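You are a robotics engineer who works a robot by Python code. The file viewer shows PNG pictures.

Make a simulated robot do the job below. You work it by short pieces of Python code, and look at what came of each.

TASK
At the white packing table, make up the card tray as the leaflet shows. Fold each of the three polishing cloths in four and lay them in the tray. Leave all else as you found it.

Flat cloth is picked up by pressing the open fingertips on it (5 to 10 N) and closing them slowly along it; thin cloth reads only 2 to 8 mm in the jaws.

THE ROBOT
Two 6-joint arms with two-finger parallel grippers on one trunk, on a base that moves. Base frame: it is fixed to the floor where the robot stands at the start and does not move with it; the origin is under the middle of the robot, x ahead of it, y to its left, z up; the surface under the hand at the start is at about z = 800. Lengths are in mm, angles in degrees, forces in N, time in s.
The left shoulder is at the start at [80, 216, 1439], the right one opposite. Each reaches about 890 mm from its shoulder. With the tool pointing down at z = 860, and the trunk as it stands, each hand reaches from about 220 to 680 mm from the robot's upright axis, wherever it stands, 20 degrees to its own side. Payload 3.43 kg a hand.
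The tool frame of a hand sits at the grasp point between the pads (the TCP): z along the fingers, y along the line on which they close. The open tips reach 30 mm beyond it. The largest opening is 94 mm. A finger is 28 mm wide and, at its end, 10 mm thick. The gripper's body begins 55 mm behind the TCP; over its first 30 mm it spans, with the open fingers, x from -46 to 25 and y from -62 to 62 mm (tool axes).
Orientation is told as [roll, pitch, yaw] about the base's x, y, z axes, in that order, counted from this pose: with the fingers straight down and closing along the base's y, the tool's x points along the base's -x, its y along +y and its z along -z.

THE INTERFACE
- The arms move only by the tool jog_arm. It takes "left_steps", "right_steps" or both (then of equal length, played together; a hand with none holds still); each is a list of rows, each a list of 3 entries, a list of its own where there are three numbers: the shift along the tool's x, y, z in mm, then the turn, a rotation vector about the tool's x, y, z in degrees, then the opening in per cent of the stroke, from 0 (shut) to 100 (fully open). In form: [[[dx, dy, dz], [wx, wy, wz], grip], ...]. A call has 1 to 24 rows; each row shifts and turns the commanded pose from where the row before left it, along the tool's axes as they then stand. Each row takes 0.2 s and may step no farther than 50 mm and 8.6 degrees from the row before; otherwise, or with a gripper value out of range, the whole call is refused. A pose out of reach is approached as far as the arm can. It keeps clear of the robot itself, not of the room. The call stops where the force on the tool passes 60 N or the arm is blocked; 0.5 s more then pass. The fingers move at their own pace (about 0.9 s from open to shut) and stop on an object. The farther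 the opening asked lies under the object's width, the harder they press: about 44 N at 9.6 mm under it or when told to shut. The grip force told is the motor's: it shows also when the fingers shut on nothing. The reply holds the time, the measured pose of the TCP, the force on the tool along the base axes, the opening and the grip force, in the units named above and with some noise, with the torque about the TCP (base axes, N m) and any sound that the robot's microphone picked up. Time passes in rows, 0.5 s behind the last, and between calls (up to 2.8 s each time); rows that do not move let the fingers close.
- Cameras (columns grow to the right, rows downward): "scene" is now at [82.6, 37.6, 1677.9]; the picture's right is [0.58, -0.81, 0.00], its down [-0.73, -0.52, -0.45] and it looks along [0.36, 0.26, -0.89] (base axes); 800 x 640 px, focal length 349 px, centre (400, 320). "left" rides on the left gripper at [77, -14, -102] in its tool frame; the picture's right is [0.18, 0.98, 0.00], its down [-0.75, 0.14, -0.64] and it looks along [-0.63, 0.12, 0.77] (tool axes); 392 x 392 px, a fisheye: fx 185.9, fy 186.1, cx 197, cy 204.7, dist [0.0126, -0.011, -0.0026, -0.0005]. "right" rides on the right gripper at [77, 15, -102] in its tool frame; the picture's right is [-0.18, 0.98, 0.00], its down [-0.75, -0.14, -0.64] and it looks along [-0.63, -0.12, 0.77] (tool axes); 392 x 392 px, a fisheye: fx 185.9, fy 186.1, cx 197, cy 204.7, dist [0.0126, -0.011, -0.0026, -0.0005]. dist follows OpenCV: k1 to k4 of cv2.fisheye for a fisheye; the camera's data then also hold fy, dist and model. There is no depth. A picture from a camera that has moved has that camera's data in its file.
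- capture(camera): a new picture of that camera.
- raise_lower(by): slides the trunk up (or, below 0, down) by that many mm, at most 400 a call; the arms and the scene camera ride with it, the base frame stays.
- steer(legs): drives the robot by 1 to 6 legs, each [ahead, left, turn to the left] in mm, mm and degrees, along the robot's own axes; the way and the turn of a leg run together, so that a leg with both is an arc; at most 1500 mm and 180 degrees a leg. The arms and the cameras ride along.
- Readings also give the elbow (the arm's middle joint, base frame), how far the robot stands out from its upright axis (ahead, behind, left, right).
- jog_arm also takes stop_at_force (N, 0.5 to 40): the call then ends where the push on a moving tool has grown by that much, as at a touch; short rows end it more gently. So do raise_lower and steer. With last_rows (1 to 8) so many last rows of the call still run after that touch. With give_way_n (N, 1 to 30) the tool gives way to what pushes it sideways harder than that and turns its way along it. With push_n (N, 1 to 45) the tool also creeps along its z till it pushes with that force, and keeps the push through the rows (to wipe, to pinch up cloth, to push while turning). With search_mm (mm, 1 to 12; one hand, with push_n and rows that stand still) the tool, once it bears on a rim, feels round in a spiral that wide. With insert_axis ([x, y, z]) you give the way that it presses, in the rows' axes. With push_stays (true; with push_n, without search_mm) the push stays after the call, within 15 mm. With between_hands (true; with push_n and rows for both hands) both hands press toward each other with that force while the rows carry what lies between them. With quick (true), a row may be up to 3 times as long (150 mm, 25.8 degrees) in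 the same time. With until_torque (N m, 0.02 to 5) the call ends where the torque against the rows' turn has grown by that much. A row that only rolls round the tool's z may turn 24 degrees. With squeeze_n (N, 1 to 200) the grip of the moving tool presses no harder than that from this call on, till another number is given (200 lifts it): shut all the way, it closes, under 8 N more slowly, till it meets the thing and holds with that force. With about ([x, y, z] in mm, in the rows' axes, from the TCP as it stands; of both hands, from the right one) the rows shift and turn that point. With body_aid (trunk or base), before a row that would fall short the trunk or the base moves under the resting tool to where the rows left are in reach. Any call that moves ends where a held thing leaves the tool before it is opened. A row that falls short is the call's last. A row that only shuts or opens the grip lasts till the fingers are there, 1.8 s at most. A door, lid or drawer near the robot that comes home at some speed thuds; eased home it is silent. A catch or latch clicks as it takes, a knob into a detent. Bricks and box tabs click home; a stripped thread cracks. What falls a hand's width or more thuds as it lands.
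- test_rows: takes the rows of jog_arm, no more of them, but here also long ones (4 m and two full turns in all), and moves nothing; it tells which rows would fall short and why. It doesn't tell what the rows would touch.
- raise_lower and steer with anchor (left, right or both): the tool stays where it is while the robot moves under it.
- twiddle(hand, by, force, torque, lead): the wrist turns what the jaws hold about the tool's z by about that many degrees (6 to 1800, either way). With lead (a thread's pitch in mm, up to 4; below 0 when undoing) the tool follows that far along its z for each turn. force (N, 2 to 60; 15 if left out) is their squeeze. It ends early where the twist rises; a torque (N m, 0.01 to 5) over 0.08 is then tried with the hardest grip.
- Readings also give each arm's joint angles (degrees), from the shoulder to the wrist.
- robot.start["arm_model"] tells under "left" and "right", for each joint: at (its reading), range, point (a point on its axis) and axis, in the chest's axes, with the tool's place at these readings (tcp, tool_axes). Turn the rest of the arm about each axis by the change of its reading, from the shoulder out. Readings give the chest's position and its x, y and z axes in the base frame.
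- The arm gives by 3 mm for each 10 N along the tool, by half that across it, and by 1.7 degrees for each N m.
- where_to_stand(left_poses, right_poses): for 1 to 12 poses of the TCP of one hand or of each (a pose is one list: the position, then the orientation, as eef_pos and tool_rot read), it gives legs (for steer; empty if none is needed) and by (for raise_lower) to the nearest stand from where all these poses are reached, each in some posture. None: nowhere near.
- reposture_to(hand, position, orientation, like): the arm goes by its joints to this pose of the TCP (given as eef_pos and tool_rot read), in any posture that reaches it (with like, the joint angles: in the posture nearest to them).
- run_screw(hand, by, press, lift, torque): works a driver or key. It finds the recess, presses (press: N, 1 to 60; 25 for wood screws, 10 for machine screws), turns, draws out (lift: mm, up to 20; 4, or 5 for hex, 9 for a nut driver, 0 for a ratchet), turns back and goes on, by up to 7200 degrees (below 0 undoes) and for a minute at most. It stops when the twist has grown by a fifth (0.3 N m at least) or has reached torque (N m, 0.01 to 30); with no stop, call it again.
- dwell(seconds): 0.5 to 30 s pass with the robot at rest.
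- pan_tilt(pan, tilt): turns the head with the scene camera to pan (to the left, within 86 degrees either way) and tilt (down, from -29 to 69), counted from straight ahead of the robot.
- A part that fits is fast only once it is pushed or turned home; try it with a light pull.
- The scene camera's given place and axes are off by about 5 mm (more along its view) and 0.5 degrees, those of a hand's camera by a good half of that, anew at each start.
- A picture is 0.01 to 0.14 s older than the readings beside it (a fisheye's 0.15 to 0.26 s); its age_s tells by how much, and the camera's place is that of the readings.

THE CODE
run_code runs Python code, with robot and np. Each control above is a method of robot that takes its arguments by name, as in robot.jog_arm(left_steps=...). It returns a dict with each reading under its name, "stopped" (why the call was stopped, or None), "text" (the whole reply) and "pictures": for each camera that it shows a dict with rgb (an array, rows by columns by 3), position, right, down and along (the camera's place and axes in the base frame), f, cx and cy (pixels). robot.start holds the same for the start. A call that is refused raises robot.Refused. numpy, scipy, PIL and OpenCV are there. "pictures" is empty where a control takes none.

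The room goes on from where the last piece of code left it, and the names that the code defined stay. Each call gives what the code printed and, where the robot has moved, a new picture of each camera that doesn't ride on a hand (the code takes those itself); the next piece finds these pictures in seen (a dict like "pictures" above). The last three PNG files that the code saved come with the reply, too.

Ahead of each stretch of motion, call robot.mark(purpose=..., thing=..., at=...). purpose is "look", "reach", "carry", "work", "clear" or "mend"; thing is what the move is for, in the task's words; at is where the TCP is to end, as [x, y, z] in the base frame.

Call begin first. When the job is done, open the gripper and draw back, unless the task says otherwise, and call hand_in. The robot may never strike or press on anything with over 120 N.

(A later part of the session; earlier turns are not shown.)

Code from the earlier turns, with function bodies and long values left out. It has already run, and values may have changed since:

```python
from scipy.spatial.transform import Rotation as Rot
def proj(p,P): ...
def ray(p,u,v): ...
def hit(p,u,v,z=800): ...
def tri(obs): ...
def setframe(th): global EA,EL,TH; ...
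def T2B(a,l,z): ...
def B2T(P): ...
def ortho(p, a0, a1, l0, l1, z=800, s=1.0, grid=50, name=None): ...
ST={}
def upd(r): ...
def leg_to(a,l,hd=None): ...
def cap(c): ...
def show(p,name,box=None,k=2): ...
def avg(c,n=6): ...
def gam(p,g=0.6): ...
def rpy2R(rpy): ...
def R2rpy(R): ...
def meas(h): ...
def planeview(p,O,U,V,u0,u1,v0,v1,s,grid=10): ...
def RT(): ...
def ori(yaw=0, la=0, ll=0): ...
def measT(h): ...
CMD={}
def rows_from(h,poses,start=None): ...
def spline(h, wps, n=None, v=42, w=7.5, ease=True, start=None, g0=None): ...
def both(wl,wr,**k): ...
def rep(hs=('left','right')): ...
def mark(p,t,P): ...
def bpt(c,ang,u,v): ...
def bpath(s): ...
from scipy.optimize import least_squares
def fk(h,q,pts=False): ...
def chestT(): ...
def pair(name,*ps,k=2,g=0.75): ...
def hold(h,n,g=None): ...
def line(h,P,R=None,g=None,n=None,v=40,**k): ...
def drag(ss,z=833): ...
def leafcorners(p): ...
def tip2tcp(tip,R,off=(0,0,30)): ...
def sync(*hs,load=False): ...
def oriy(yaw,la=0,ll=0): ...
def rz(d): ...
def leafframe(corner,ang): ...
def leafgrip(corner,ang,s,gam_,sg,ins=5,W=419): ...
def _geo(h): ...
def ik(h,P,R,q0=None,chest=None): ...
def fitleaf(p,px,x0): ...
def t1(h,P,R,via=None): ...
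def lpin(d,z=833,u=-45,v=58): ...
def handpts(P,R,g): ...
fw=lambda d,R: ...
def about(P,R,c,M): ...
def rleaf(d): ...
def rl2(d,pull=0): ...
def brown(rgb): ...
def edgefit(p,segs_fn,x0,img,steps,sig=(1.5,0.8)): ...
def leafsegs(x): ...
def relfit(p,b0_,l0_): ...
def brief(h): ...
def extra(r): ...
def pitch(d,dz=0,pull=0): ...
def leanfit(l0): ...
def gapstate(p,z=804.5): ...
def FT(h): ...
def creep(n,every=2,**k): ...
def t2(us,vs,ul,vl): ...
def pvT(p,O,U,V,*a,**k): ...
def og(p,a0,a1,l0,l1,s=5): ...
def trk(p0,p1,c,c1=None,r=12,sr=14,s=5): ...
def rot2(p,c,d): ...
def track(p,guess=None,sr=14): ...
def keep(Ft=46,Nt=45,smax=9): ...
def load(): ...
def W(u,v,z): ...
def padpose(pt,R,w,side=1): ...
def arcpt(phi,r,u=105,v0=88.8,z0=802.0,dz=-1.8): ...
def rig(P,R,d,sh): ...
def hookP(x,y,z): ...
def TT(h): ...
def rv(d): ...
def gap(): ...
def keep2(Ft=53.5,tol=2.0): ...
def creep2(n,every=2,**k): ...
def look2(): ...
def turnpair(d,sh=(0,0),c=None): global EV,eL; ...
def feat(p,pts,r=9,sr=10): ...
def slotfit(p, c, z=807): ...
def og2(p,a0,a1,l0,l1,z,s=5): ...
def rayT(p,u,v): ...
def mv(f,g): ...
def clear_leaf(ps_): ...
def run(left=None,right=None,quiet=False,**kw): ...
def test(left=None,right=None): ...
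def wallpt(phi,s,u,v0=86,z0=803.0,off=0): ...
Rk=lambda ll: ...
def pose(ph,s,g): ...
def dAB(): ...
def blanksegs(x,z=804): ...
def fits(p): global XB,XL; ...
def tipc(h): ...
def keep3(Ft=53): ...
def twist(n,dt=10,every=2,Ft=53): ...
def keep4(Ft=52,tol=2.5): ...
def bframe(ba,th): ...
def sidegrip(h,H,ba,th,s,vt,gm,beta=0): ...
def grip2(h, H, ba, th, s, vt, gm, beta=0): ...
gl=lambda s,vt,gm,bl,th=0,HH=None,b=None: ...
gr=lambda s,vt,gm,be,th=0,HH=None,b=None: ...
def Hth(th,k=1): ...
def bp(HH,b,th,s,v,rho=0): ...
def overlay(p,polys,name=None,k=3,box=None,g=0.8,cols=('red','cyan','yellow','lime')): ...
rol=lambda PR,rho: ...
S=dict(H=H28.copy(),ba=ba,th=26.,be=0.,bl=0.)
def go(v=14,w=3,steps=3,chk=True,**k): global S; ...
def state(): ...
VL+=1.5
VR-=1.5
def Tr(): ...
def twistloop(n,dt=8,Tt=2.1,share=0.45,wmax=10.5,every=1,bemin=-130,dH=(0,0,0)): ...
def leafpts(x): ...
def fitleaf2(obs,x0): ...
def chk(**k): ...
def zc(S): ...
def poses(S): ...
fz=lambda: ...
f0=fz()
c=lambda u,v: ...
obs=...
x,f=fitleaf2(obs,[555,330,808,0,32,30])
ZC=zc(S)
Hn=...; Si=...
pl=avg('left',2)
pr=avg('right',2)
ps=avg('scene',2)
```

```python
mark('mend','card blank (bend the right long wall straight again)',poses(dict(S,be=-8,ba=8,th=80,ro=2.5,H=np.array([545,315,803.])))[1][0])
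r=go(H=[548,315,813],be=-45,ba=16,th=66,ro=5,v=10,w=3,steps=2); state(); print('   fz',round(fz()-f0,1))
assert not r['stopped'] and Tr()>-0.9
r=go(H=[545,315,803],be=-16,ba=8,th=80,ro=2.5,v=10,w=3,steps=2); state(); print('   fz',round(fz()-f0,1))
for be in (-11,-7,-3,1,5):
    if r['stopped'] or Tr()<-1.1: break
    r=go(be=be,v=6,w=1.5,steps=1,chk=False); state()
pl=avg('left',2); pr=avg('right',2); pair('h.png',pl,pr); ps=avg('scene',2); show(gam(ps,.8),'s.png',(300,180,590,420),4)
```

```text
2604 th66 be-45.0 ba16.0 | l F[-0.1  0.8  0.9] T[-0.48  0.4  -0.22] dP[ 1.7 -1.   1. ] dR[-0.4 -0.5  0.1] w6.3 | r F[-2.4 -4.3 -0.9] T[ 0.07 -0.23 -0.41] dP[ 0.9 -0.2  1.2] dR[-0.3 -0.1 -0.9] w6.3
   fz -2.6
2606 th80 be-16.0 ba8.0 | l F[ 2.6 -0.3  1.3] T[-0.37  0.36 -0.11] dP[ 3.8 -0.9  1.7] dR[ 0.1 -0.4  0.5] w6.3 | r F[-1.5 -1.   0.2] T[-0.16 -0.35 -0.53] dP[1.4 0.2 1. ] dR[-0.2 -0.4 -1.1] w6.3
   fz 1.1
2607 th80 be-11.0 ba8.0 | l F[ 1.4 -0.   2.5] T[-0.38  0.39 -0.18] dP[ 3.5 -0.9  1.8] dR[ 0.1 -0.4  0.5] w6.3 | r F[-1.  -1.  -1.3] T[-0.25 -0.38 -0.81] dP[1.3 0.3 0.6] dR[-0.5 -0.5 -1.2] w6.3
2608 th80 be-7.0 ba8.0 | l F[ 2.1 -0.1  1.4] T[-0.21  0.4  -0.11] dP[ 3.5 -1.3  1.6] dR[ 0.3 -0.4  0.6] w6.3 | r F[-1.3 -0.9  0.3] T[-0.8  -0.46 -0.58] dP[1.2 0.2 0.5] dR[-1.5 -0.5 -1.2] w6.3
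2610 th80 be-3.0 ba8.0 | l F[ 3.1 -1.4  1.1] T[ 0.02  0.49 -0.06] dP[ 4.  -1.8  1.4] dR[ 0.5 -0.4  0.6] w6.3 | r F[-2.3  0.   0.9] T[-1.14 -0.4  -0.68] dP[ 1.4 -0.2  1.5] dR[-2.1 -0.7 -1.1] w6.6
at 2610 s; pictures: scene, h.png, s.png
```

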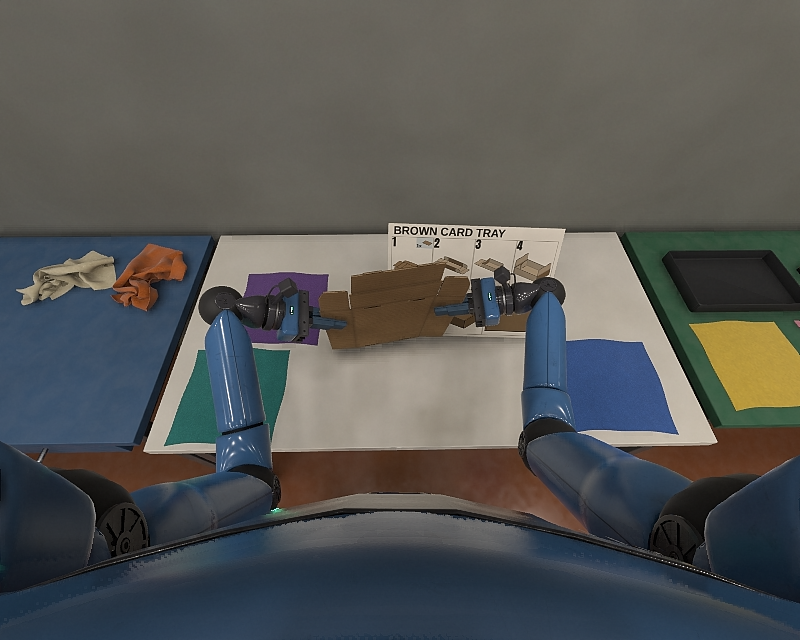

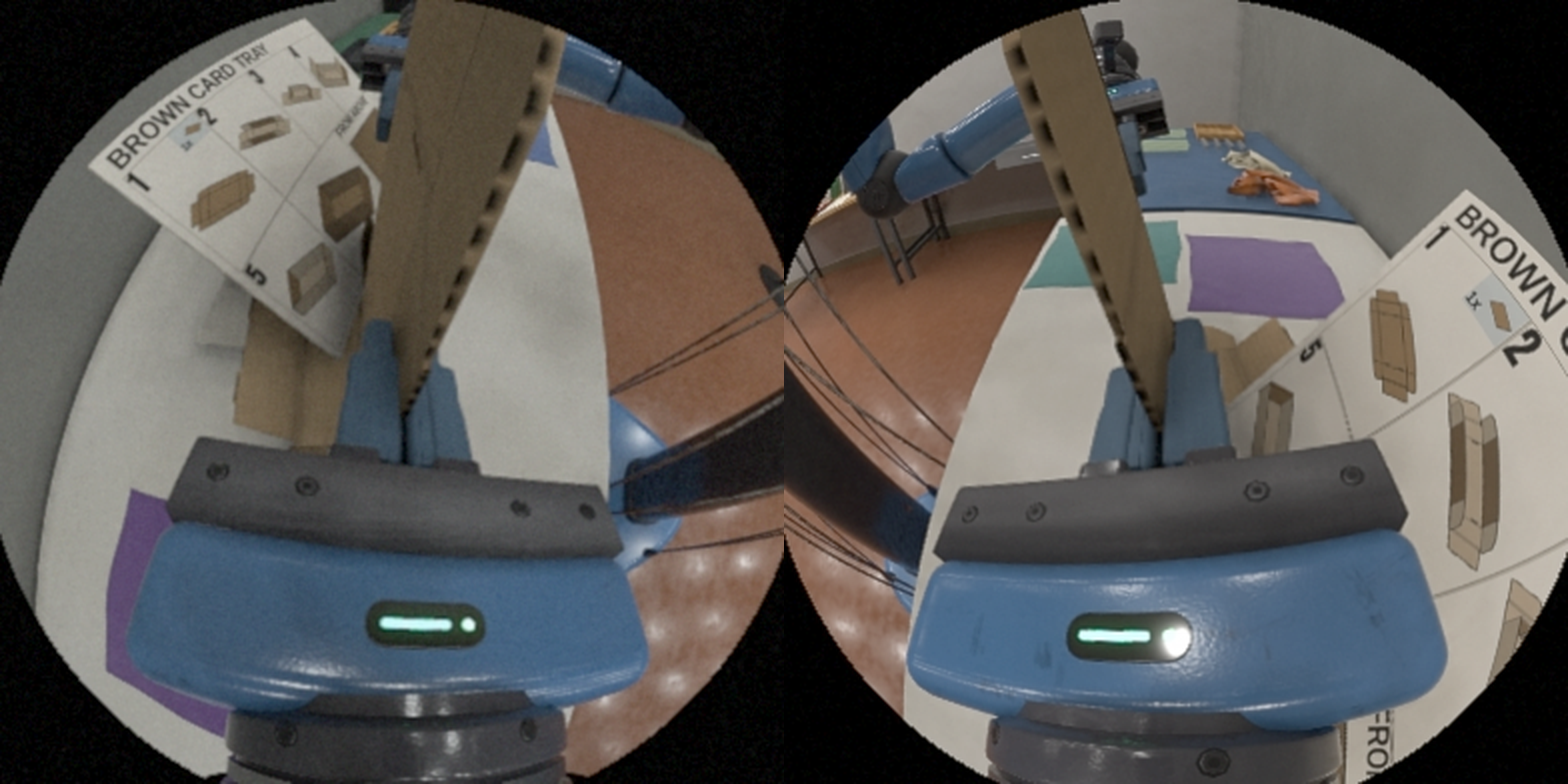

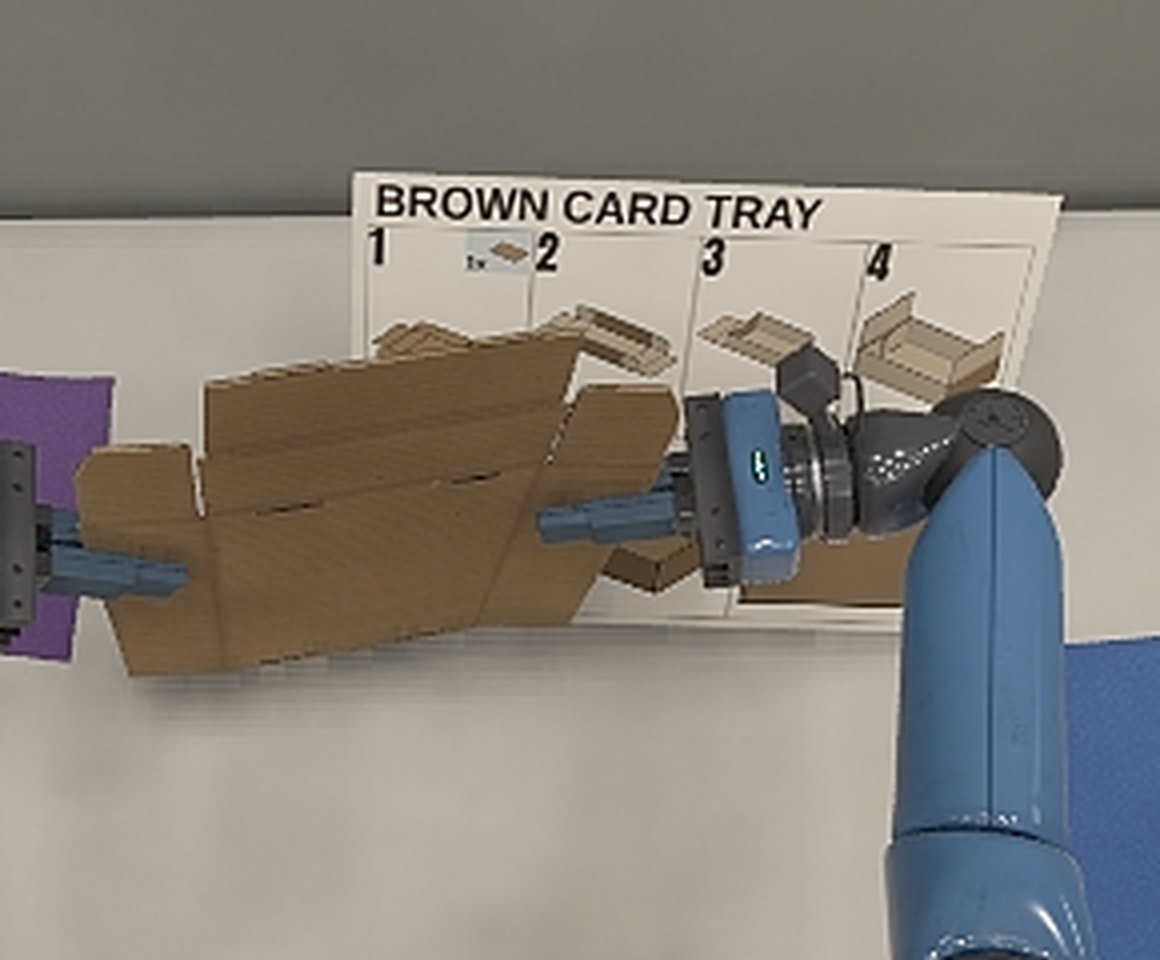

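```python
mark('mend','card blank (bend the right long wall straight again)',poses(dict(S,be=10,ba=2))[1][0])
for i in range(14):
    T=Tr(); w=ST['right_grip_width']; d=np.clip((T+2.0)*3.3,0,3.5) if w<9.5 else 0
    d=min(d,11-S['be'])
    if d>0.3:
        r=go(be=S['be']+d,ba=S['ba']-0.45*d,steps=1,v=4,w=1.2,chk=False)
        if r['stopped']: break
    r=upd(robot.dwell(seconds=8)); state()
    if extra(r): print(extra(r))
    if S['be']>10.5 and Tr()>-1.2: break
pl=avg('left',2); pr=avg('right',2); pair('h.png',pl,pr); ps=avg('scene',2); show(gam(ps,.8),'s.png',(300,180,590,420),4); rep(['left','right'])
```

```text
2619 th80 be-0.2 ba6.7 | l F[2.5 0.5 1.7] T[-0.13  0.7  -0.15] dP[ 3.7 -1.2  0.7] dR[ 0.5 -0.2  0.8] w6.3 | r F[-2.   0.2  0.7] T[-0.95 -0.36 -0.65] dP[0.3 0.3 0.6] dR[-1.8 -0.7 -0.8] w6.6
2628 th80 be3.3 ba5.2 | l F[3.5 1.2 1. ] T[-0.07  0.59 -0.22] dP[ 3.7 -0.8  1.1] dR[ 0.3 -0.3  0.6] w6.3 | r F[-2.7  0.4  1.9] T[-0.78 -0.28 -0.46] dP[0.7 0.5 0.4] dR[-1.8 -0.8 -0.6] w6.6
2636 th80 be6.8 ba3.6 | l F[4.  0.6 0.9] T[-0.29  0.59 -0.1 ] dP[ 4.1 -1.   1. ] dR[ 0.5 -0.4  0.6] w6.3 | r F[-1.8  0.4  2.1] T[-0.67 -0.24 -0.31] dP[1.4 0.2 0.4] dR[-1.5 -0.8 -0.6] w6.6
2645 th80 be10.3 ba2.0 | l F[ 1.4 -0.3  1.7] T[-0.27  0.54 -0.24] dP[ 4.  -1.   1.4] dR[ 0.4 -0.2  0.6] w6.3 | r F[-1.3  1.3  1.7] T[-0.53 -0.28 -0.15] dP[ 1.  -0.1  0.3] dR[-1.6 -0.7 -0.5] w6.6
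2654 th80 be11.0 ba1.7 | l F[1.  0.9 3.2] T[-0.48  0.68 -0.31] dP[ 3.9 -1.   1.5] dR[0.2 0.  0.5] w6.3 | r F[-2.  -0.2  0.4] T[-0.2  -0.3  -0.35] dP[1.3 0.  0. ] dR[-0.7 -0.6 -0.5] w6.3
left P [ 494.2  433.2 1028.6] cmd-meas [-0.8  1.  -4.1] z [ 0.08 -0.86 -0.5 ] F [3.  1.  1.5] w 6.3 gf 43.4 J [15.7, 11.4, 0.0, 99.3, 63.9, -108.4, 90.7]
right P [ 518.7  180.2 1016.2] cmd-meas [ 0.2 -0.  -1.3] z [-0.15  0.96 -0.25] F [ 0.7 -0.2 -1.9] w 6.3 gf 44.2 J [9.5, 21.5, 0.0, 73.4, 76.2, -109.5, 78.9]
at 2654 s; pictures: scene, h.png, s.png
```

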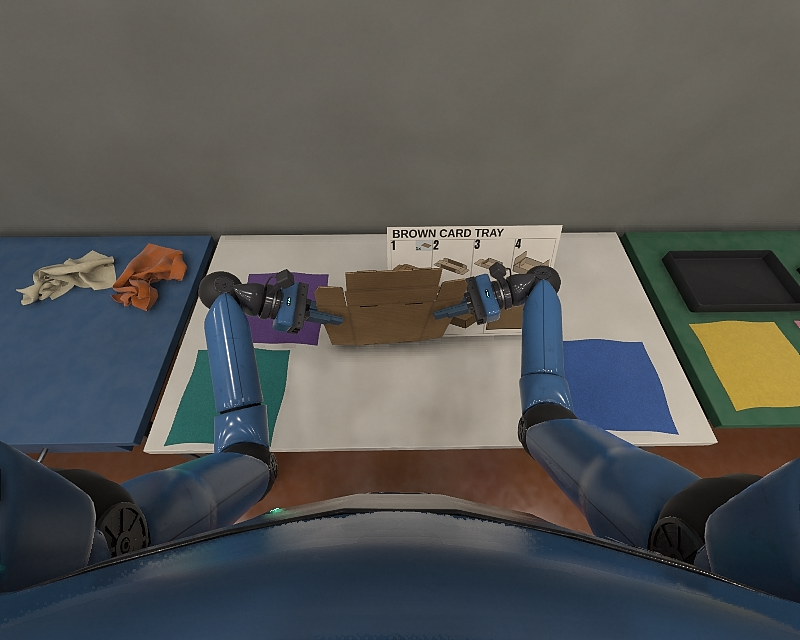

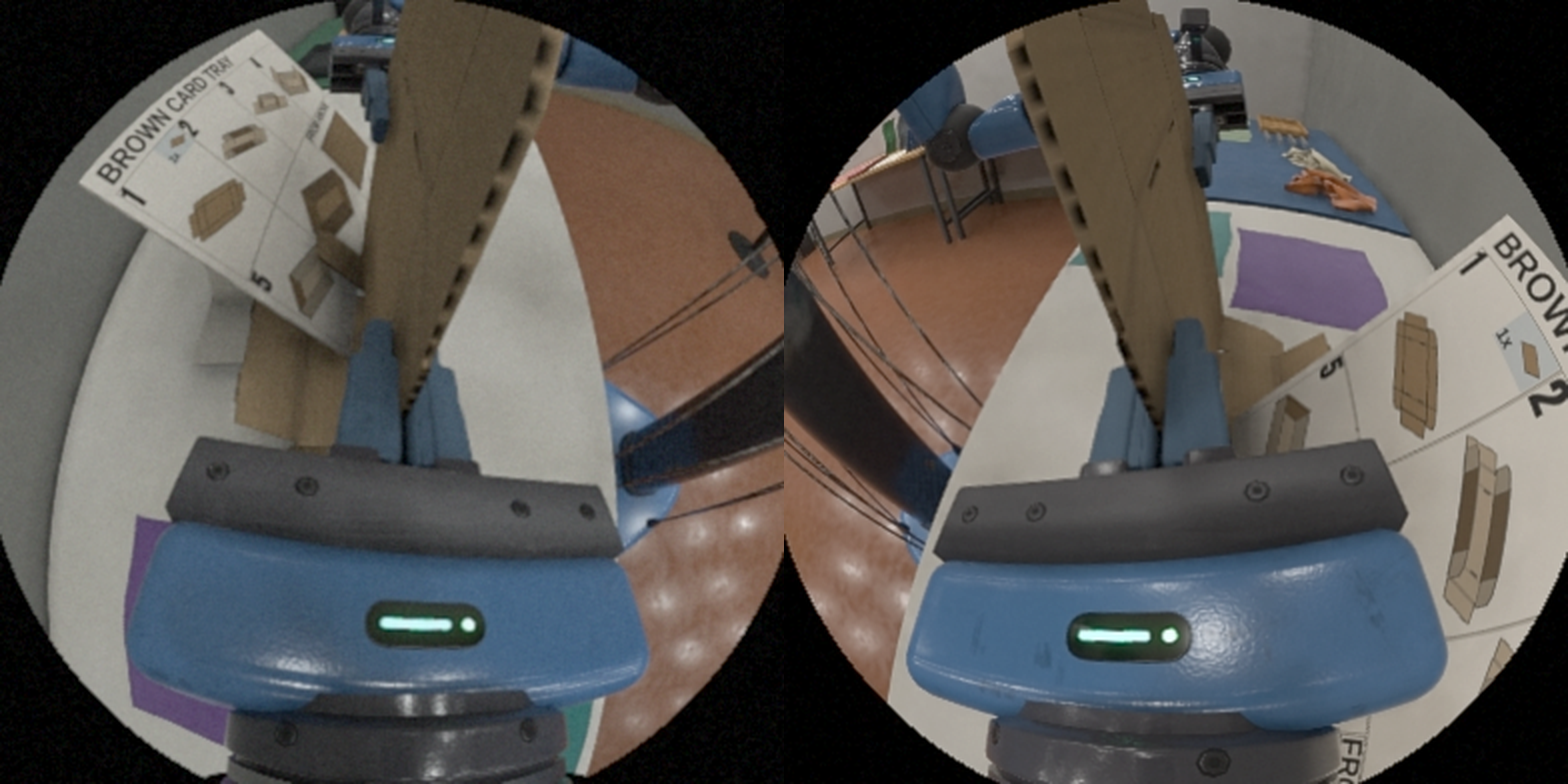

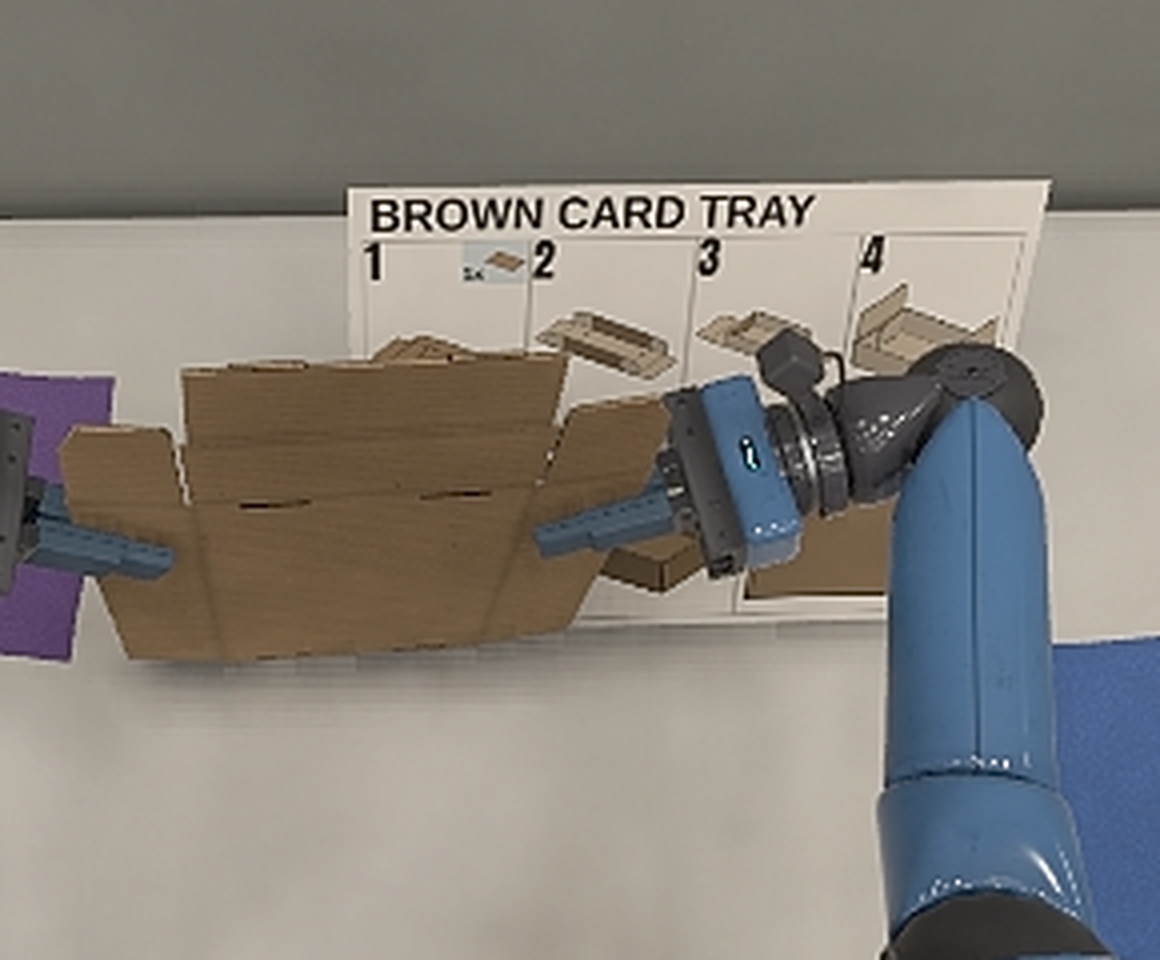

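```python
SL=SR=197.
def poses0(S):
    out=[gl(SL,VL,25,S['bl'],S['th'],S['H'],S['ba']),gr(SR,VR,15,S['be'],S['th'],S['H'],S['ba'])]
    c=S['H']-86*rz(S['ba'])[:,1]; M=rv(rz(S['ba'])[:,0]*S['ro'])
    return [(*about(P,R,c,M),0) for P,R in out]
ML,MR=measT('left'),measT('right')
def f(x):
    global SL,VL,VR
    Si=dict(H=x[:3],ba=x[3],th=x[4],ro=x[5],be=x[6],bl=x[7]); SL=x[8]; VL=105+x[9]; VR=-96.5-x[9]
    o=[]
    for (P,R,g),(Pm,Rm) in zip(poses0(Si),(ML,MR)): o+=[P-Pm,Rot.from_matrix(R@Rm.T).as_rotvec(degrees=True)*2]
    return np.concatenate(o)
s=least_squares(f,np.r_[S['H']+11*bframe(S['ba'],S['th'])[0],S['ba'],S['th'],S['ro'],S['be'],0,197,0]); f(s.x); x=s.x
print(x.round(1),s.fun.round(1))
S=dict(H=x[:3].copy(),ba=x[3],th=x[4],ro=x[5],be=x[6],bl=x[7])
sync('left','right'); GO2=[(R.T@(CMD[h][0]-P),R.T@CMD[h][1]) for h,(P,R,g) in zip(('left','right'),poses0(S))]
def poses(S): return [(P+R@G[0],R@G[1],g) for (P,R,g),G in zip(poses0(S),GO2)]
def bp2(S,s,v):
    es,ev,en=bframe(S['ba'],S['th']); return about(S['H']+es*s+ev*v,np.eye(3),S['H']-86*ev,rv(rz(S['ba'])[:,0]*S['ro']))[0]
overlay(ps,[[bp2(S,s_,v) for s_,v in ((0,86),(266,86),(266,-86),(0,-86),(0,86))]],'s.png',k=5,box=(300,250,490,370))
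for k in (dict(H=[555,322,812],th=52,be=14,bl=5,ro=0.5,ba=0),dict(H=[565,330,808],th=27,be=36,bl=28,ro=0,ba=0),dict(H=[570,335,806],th=10,be=58,bl=55,ro=0,ba=0),dict(H=[572,335,805],th=0,be=66,bl=68,ro=0,ba=0)): chk(**k)
```

```text
[541.2 317.  816.7   5.7  78.7   2.9   6.4   6.3 191.7  -1.3] [-0.  -0.  -0.  -3.2  0.9 -0.5  0.   0.   0.   3.2 -0.9  0.5]
{'H': [555, 322, 812], 'th': 52, 'be': 14, 'bl': 5, 'ro': 0.5, 'ba': 0}
   l [432. 451. 977.] [  23.   -2.    0.  103.   68. -103.   54.] 0.0
   r [436. 198. 979.] [   9.    3.    0.   96.   70. -103.   55.] 0.0
{'H': [565, 330, 808], 'th': 27, 'be': 36, 'bl': 28, 'ro': 0, 'ba': 0}
   l [392. 456. 920.] [  24.   -9.    0.  106.   55. -100.   16.] 0.0
   r [393. 213. 921.] [  2.  -5.   0. 104.  51. -98.  28.] 0.0
{'H': [570, 335, 806], 'th': 10, 'be': 58, 'bl': 55, 'ro': 0, 'ba': 0}
   l [375. 447. 878.] [ 13. -18.   0. 114.  35. -83.  -2.] 0.0
   r [374. 229. 873.] [-12. -12.   0. 110.  28. -84.  20.] 0.0
{'H': [572, 335, 805], 'th': 0, 'be': 66, 'bl': 68, 'ro': 0, 'ba': 0}
   l [368. 438. 847.] [  2. -24.   0. 114.  23. -64.  -3.] 0.0
   r [367. 233. 840.] [-20. -16.   0. 109.  17. -69.  21.] 0.0
at 2654 s; pictures: s.png
```

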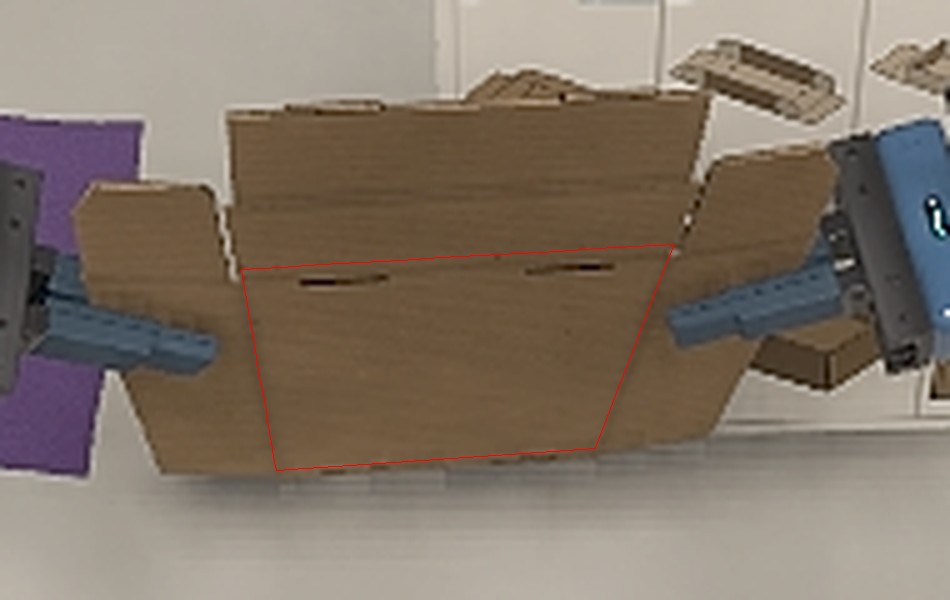

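```python
def fok(r): return not r['stopped'] and max(np.linalg.norm(FT(h)) for h in('left','right'))<22 and ST['right_grip_width']<10 and ST['left_grip_width']<10
mark('mend','card blank (lay it down again)',poses(dict(H=np.array([572,335,805.]),th=0,be=66,bl=68,ro=0,ba=0))[1][0])
r=go(H=[555,322,813],th=52,be=9,bl=5,ro=0.5,ba=2,v=16,w=4,steps=3); state()
assert fok(r)
r=go(H=[565,330,809],th=27,be=34,bl=24,ro=0,ba=1,v=16,w=4.5,steps=3); state()
assert fok(r)
r=go(H=[570,335,807],th=10,be=58,bl=53,ro=0,ba=0,v=16,w=4.5,steps=3); state()
pl=cap('left'); pr=cap('right'); pair('h.png',pl,pr); ps=avg('scene',2); show(gam(ps,.8),'s.png',(270,200,590,500),3.5); rep(['left','right'])
```

```text
2656 th52 be9.0 ba2.0 | l F[ 3.  -1.8  7.1] T[-0.03  0.85 -0.33] dP[-1.5 -0.7  0.6] dR[ 0.5 -0.1 -0.3] w6.3 | r F[-5.   0.7 -3.5] T[ 0.1  -0.46 -0.29] dP[ 0.3 -0.8 -0. ] dR[ 0.5  0.  -0.3] w6.3
2658 th27 be34.0 ba1.0 | l F[-2.3  2.2  8.6] T[ 2.3   0.22 -0.87] dP[-2.6  1.6  1.6] dR[ 4.4 -1.2 -1.2] w11.5 | r F[ 1.7 -1.9 -4.7] T[-0.11 -0.48 -0.64] dP[ 2.6 -2.   1.4] dR[-0.  -0.4 -0.6] w6.3
Traceback (most recent call last):
  File "code147", line 7, in <module>
    assert fok(r)
           ~~~^^^
AssertionError
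at 2658 s; pictures: scene
```

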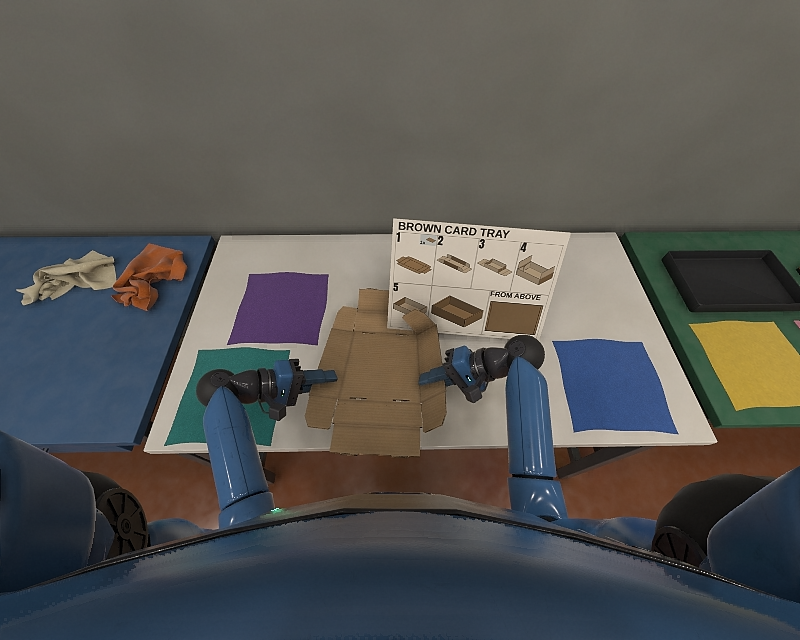

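```python
r=go(bl=9,v=8,w=3,steps=1); state()
pl=avg('left',2); pr=avg('right',2); pair('h.png',pl,pr); ps=avg('scene',3); show(gam(ps,.8),'s.png',(310,270,460,380),7)
```

```text
2660 th27 be34.0 ba1.0 | l F[-0.  -2.2 10. ] T[ 0.05  0.55 -0.39] dP[-2.8 -0.   0.2] dR[ 0.8 -0.6 -0.5] w6.6 | r F[-3.5  0.8 -4.9] T[-0.01 -0.38 -0.51] dP[ 1.5 -1.1  1. ] dR[ 0.1 -0.3 -0.4] w6.3
at 2660 s; pictures: scene, h.png, s.png
```

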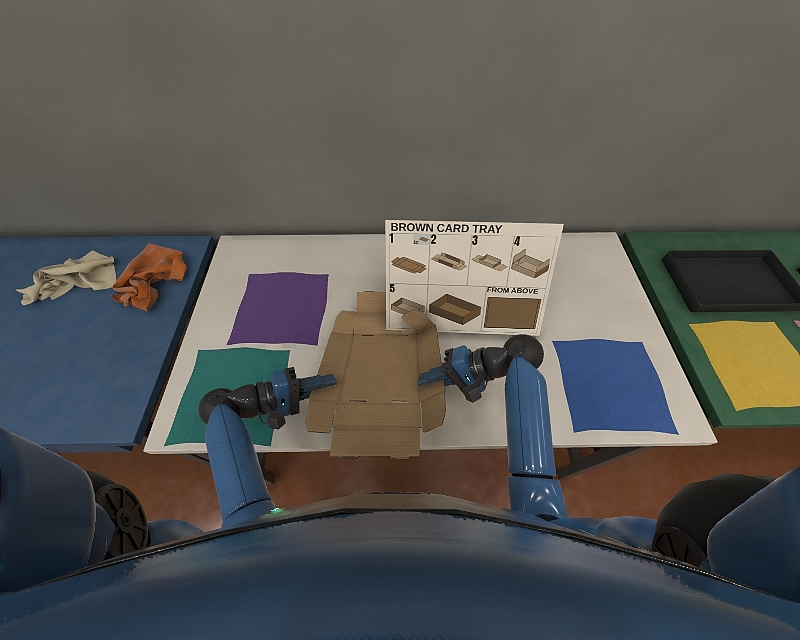

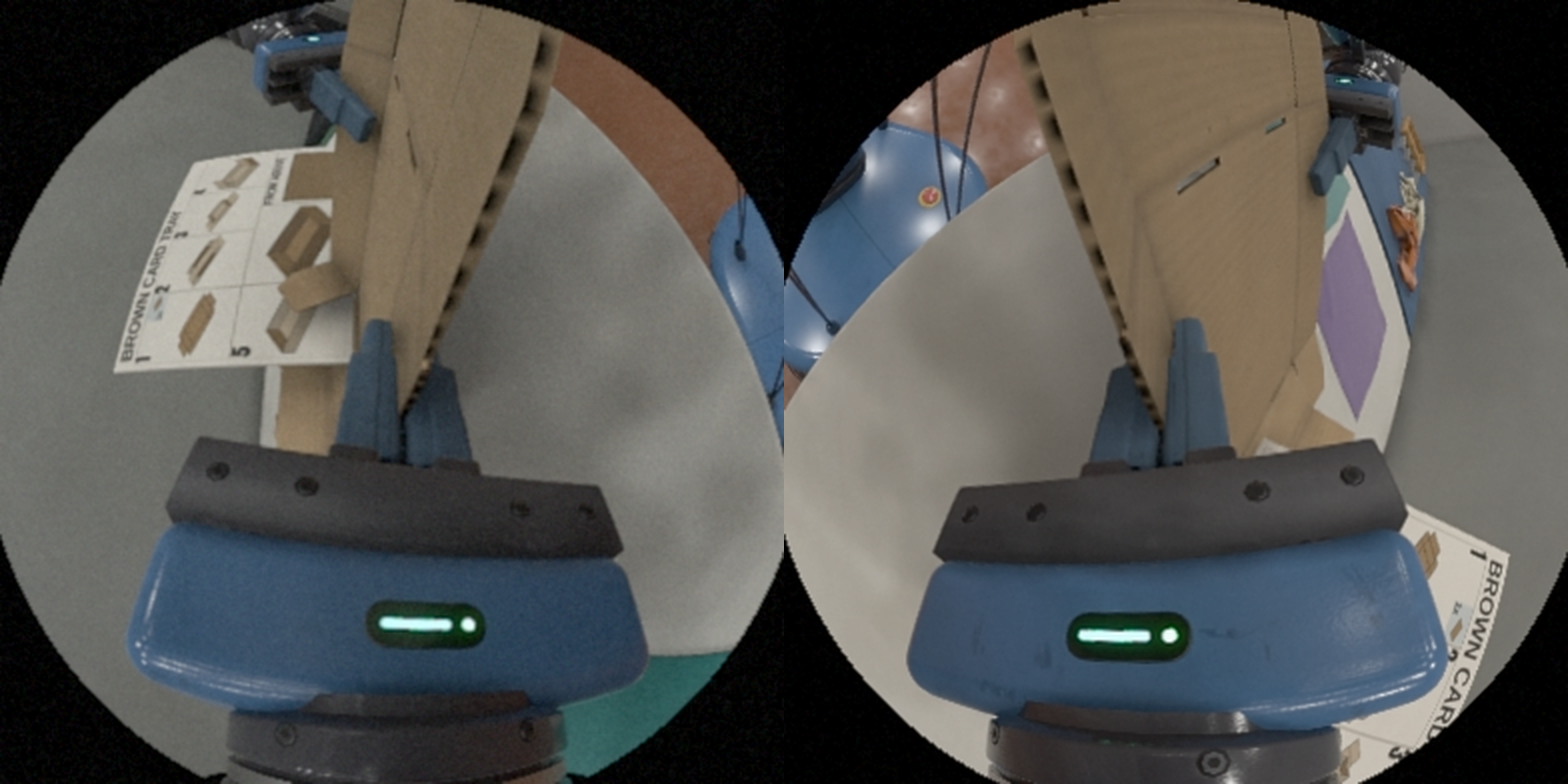

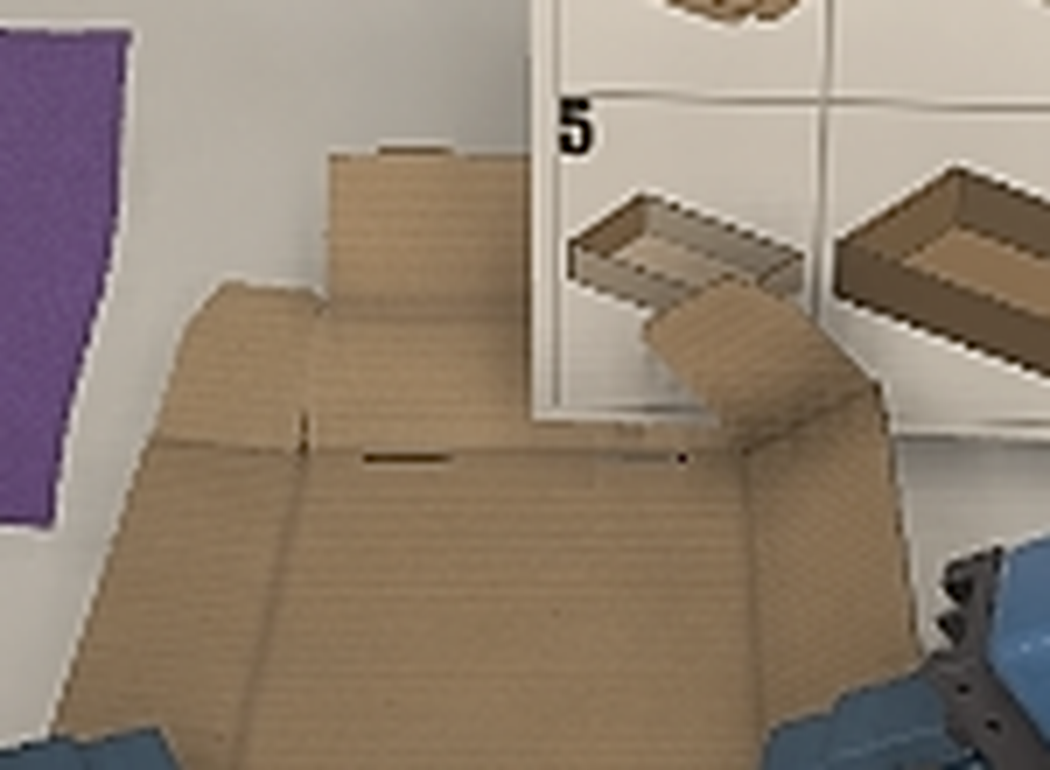

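```python
r=go(bl=0,v=8,w=3,steps=1); state()
r=go(H=[568,333,832],th=17,be=45,bl=1,v=12,w=3.5,steps=2); state()
assert fok(r)
r=go(bl=20,be=52,v=10,w=3.5,steps=1); state()
show(gam(avg('scene',2),.8),'s.png',(310,260,460,380),7)
assert fok(r) and abs(TT('left')@bframe(S['ba'],S['th'])[0])<1.1
r=go(H=[570,335,816],th=8,be=60,bl=52,ba=0,v=14,w=4.5,steps=3); state()
assert fok(r)
r=go(H=[572,335,807],th=1,be=67,bl=68,v=12,w=4,steps=2); state()
pl=cap('left'); pr=cap('right'); pair('h.png',pl,pr); rep(['left','right'])
```

```text
2662 th27 be34.0 ba1.0 | l F[ 1.2 -1.2  3.1] T[-0.12  0.83 -0.47] dP[-3.3 -0.2 -1.7] dR[-0.2  0.1 -0.4] w6.3 | r F[-4.9  1.  -2. ] T[-0.06 -0.1  -0.44] dP[ 1.1 -1.   1.7] dR[-0.1  0.3 -0.3] w6.3
2663 th17 be45.0 ba1.0 | l F[-1.8 -3.5  2.4] T[-0.08  0.8  -0.54] dP[-2.9 -0.2 -2.2] dR[-0.2  0.  -0.4] w6.3 | r F[-2.7  1.4 -3.2] T[-0.3  -0.19 -0.3 ] dP[ 1.2 -1.4  1.9] dR[-0.4  0.3 -0. ] w6.3
2665 th17 be52.0 ba1.0 | l F[-0.1 -1.3  2.1] T[ 0.45  0.56 -0.7 ] dP[-3.3  0.2 -2. ] dR[ 0.1 -0.2 -0.6] w6.3 | r F[-4.   1.8 -4.3] T[-0.4  -0.06 -0.2 ] dP[ 1.2 -1.2  2.1] dR[-0.4  0.5 -0.1] w6.3
2667 th8 be60.0 ba0.0 | l F[1.8 0.4 3.6] T[ 0.31  0.63 -0.55] dP[-2.5  0.5 -2.3] dR[ 0.4 -0.2 -0.7] w6.3 | r F[-3.6  0.8 -3.7] T[-0.26  0.18 -0.44] dP[ 1.3 -1.3  2.7] dR[-0.4  1.1  0.1] w6.3
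2669 th1 be67.0 ba0.0 | l F[0.9 0.4 3.4] T[ 0.27  0.39 -0.45] dP[-2.9  0.4 -2.4] dR[ 0.5 -0.6 -1. ] w6.3 | r F[-3.4 -0.6 -3.9] T[-0.29  0.15 -0.46] dP[ 1.4 -1.4  2. ] dR[-0.4  1.  -0.1] w6.3
left P [371.3 438.2 849.7] cmd-meas [-2.9 -0.4  2.5] z [ 0.44 -0.35 -0.83] F [-0.8  0.4  3.4] w 6.3 gf 43.6 J [3.4, -23.4, 0.0, 113.8, 24.3, -65.7, -4.0]
right P [366.5 232.7 847.7] cmd-meas [ 1.4  1.4 -2. ] z [ 0.25  0.38 -0.89] F [ 3.3 -0.6 -4. ] w 6.3 gf 44.2 J [-20.0, -15.3, 0.0, 109.9, 16.4, -73.0, 22.4]
at 2669 s; pictures: scene, s.png, h.png
```

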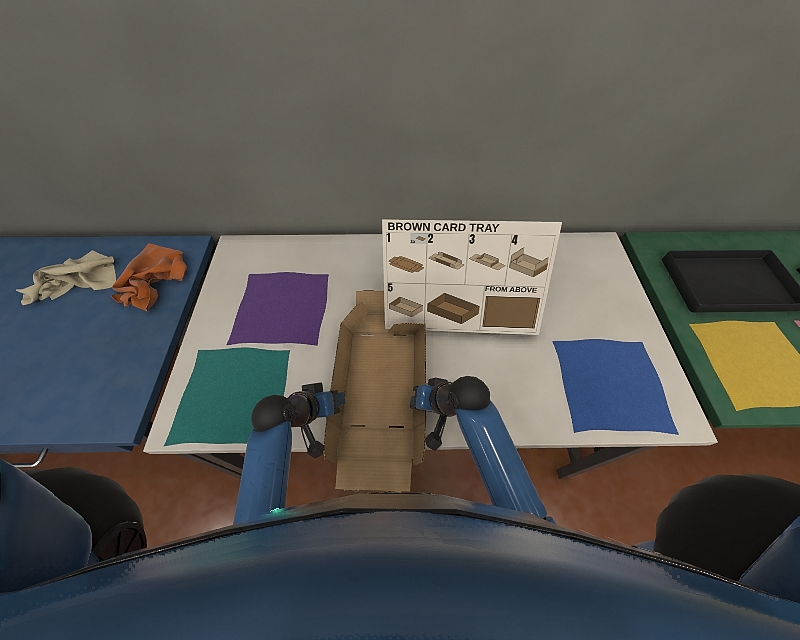

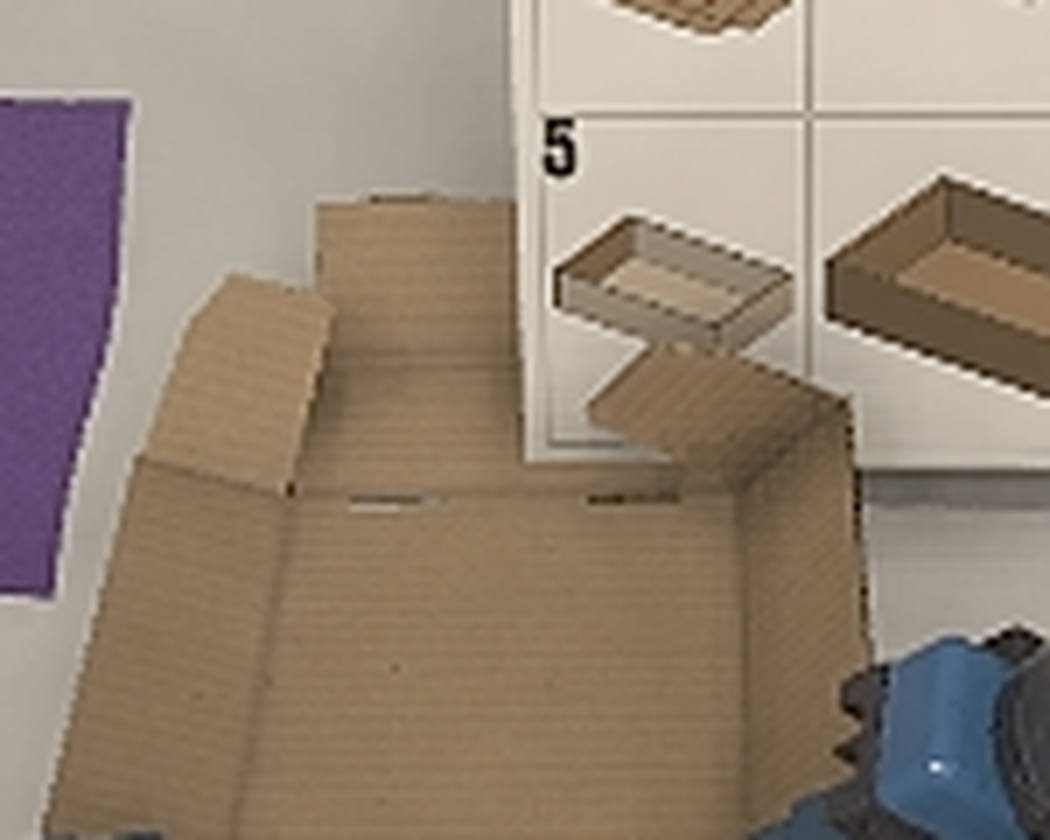

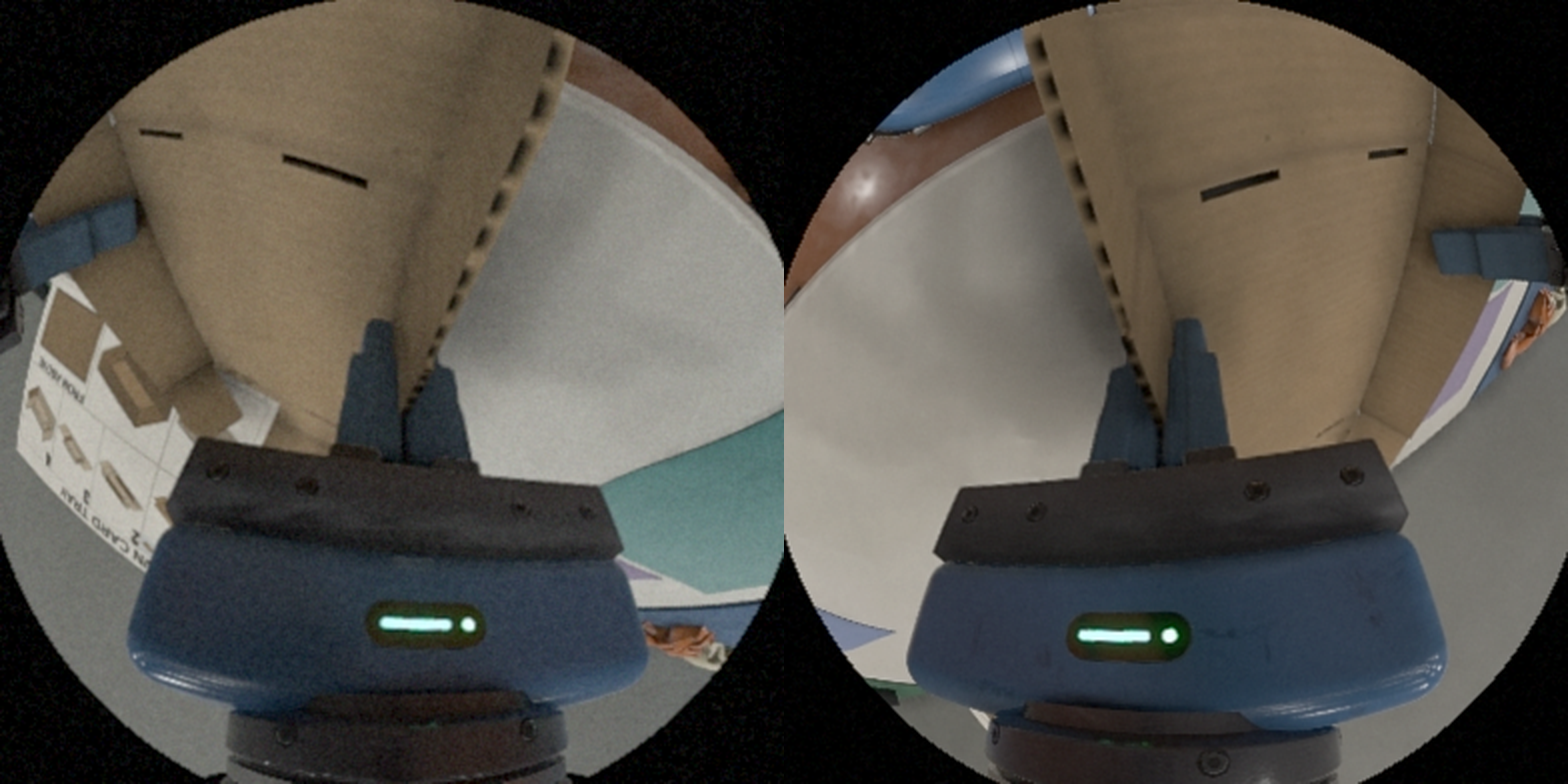

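```python
r=go(H=[572,335,804],th=0,v=6,w=2,steps=1,chk=False); state()
H=S['H'].copy(); ba=0.
P0,R0_=CMD['right']
mark('mend','card blank (let go of the right wall)',(450,215,935))
wr=[(*gr(197,-108,14,58),32),(*gr(195,-135,12,48),50),(*gr(185,-178,10,46),70),(np.array([450,215,935.]),oriy(-15,10,12),100)]
b=[(P0,R0_,22)]+spline('right',wr,g0=22,v=34)
assert test(None,b)
r=run(None,b); print(brief('left'))
ps=avg('scene',3); pr=avg('right',3); pl=avg('left',2)
pair('h.png',pl,pr); ortho(gam(pr,.7),460,660,150,470,z=805,s=4,grid=10,name='r.png'); ortho(gam(ps,.8),150,760,100,520,z=805,s=2,grid=50,name='o.png')
```

```text
2670 th0 be67.0 ba0.0 | l F[3.6 0.4 6.2] T[ 0.25  0.02 -0.48] dP[-2.9  0.4 -1. ] dR[ 0.5 -1.  -1. ] w6.3 | r F[-3.2  0.3 -4.5] T[-0.38 -0.04 -0.43] dP[ 1.5 -1.5  3. ] dR[-0.7  0.6 -0.1] w6.3
right P [448.  214.4 936.3] cmd-meas [ 2.   0.6 -1.3] z [ 0.21  0.16 -0.96] F [ 0.2 -1.5 -0.8] w 94.1 gf 0.0 J [-19.0, 1.8, 0.0, 111.9, 5.1, -99.2, 34.2]
l P[371.9 438.8 845.4] F[1.2 3.1 5.6] T[-0.47 -0.05 -0.43]
at 2673 s; pictures: scene, h.png, r.png, o.png
```

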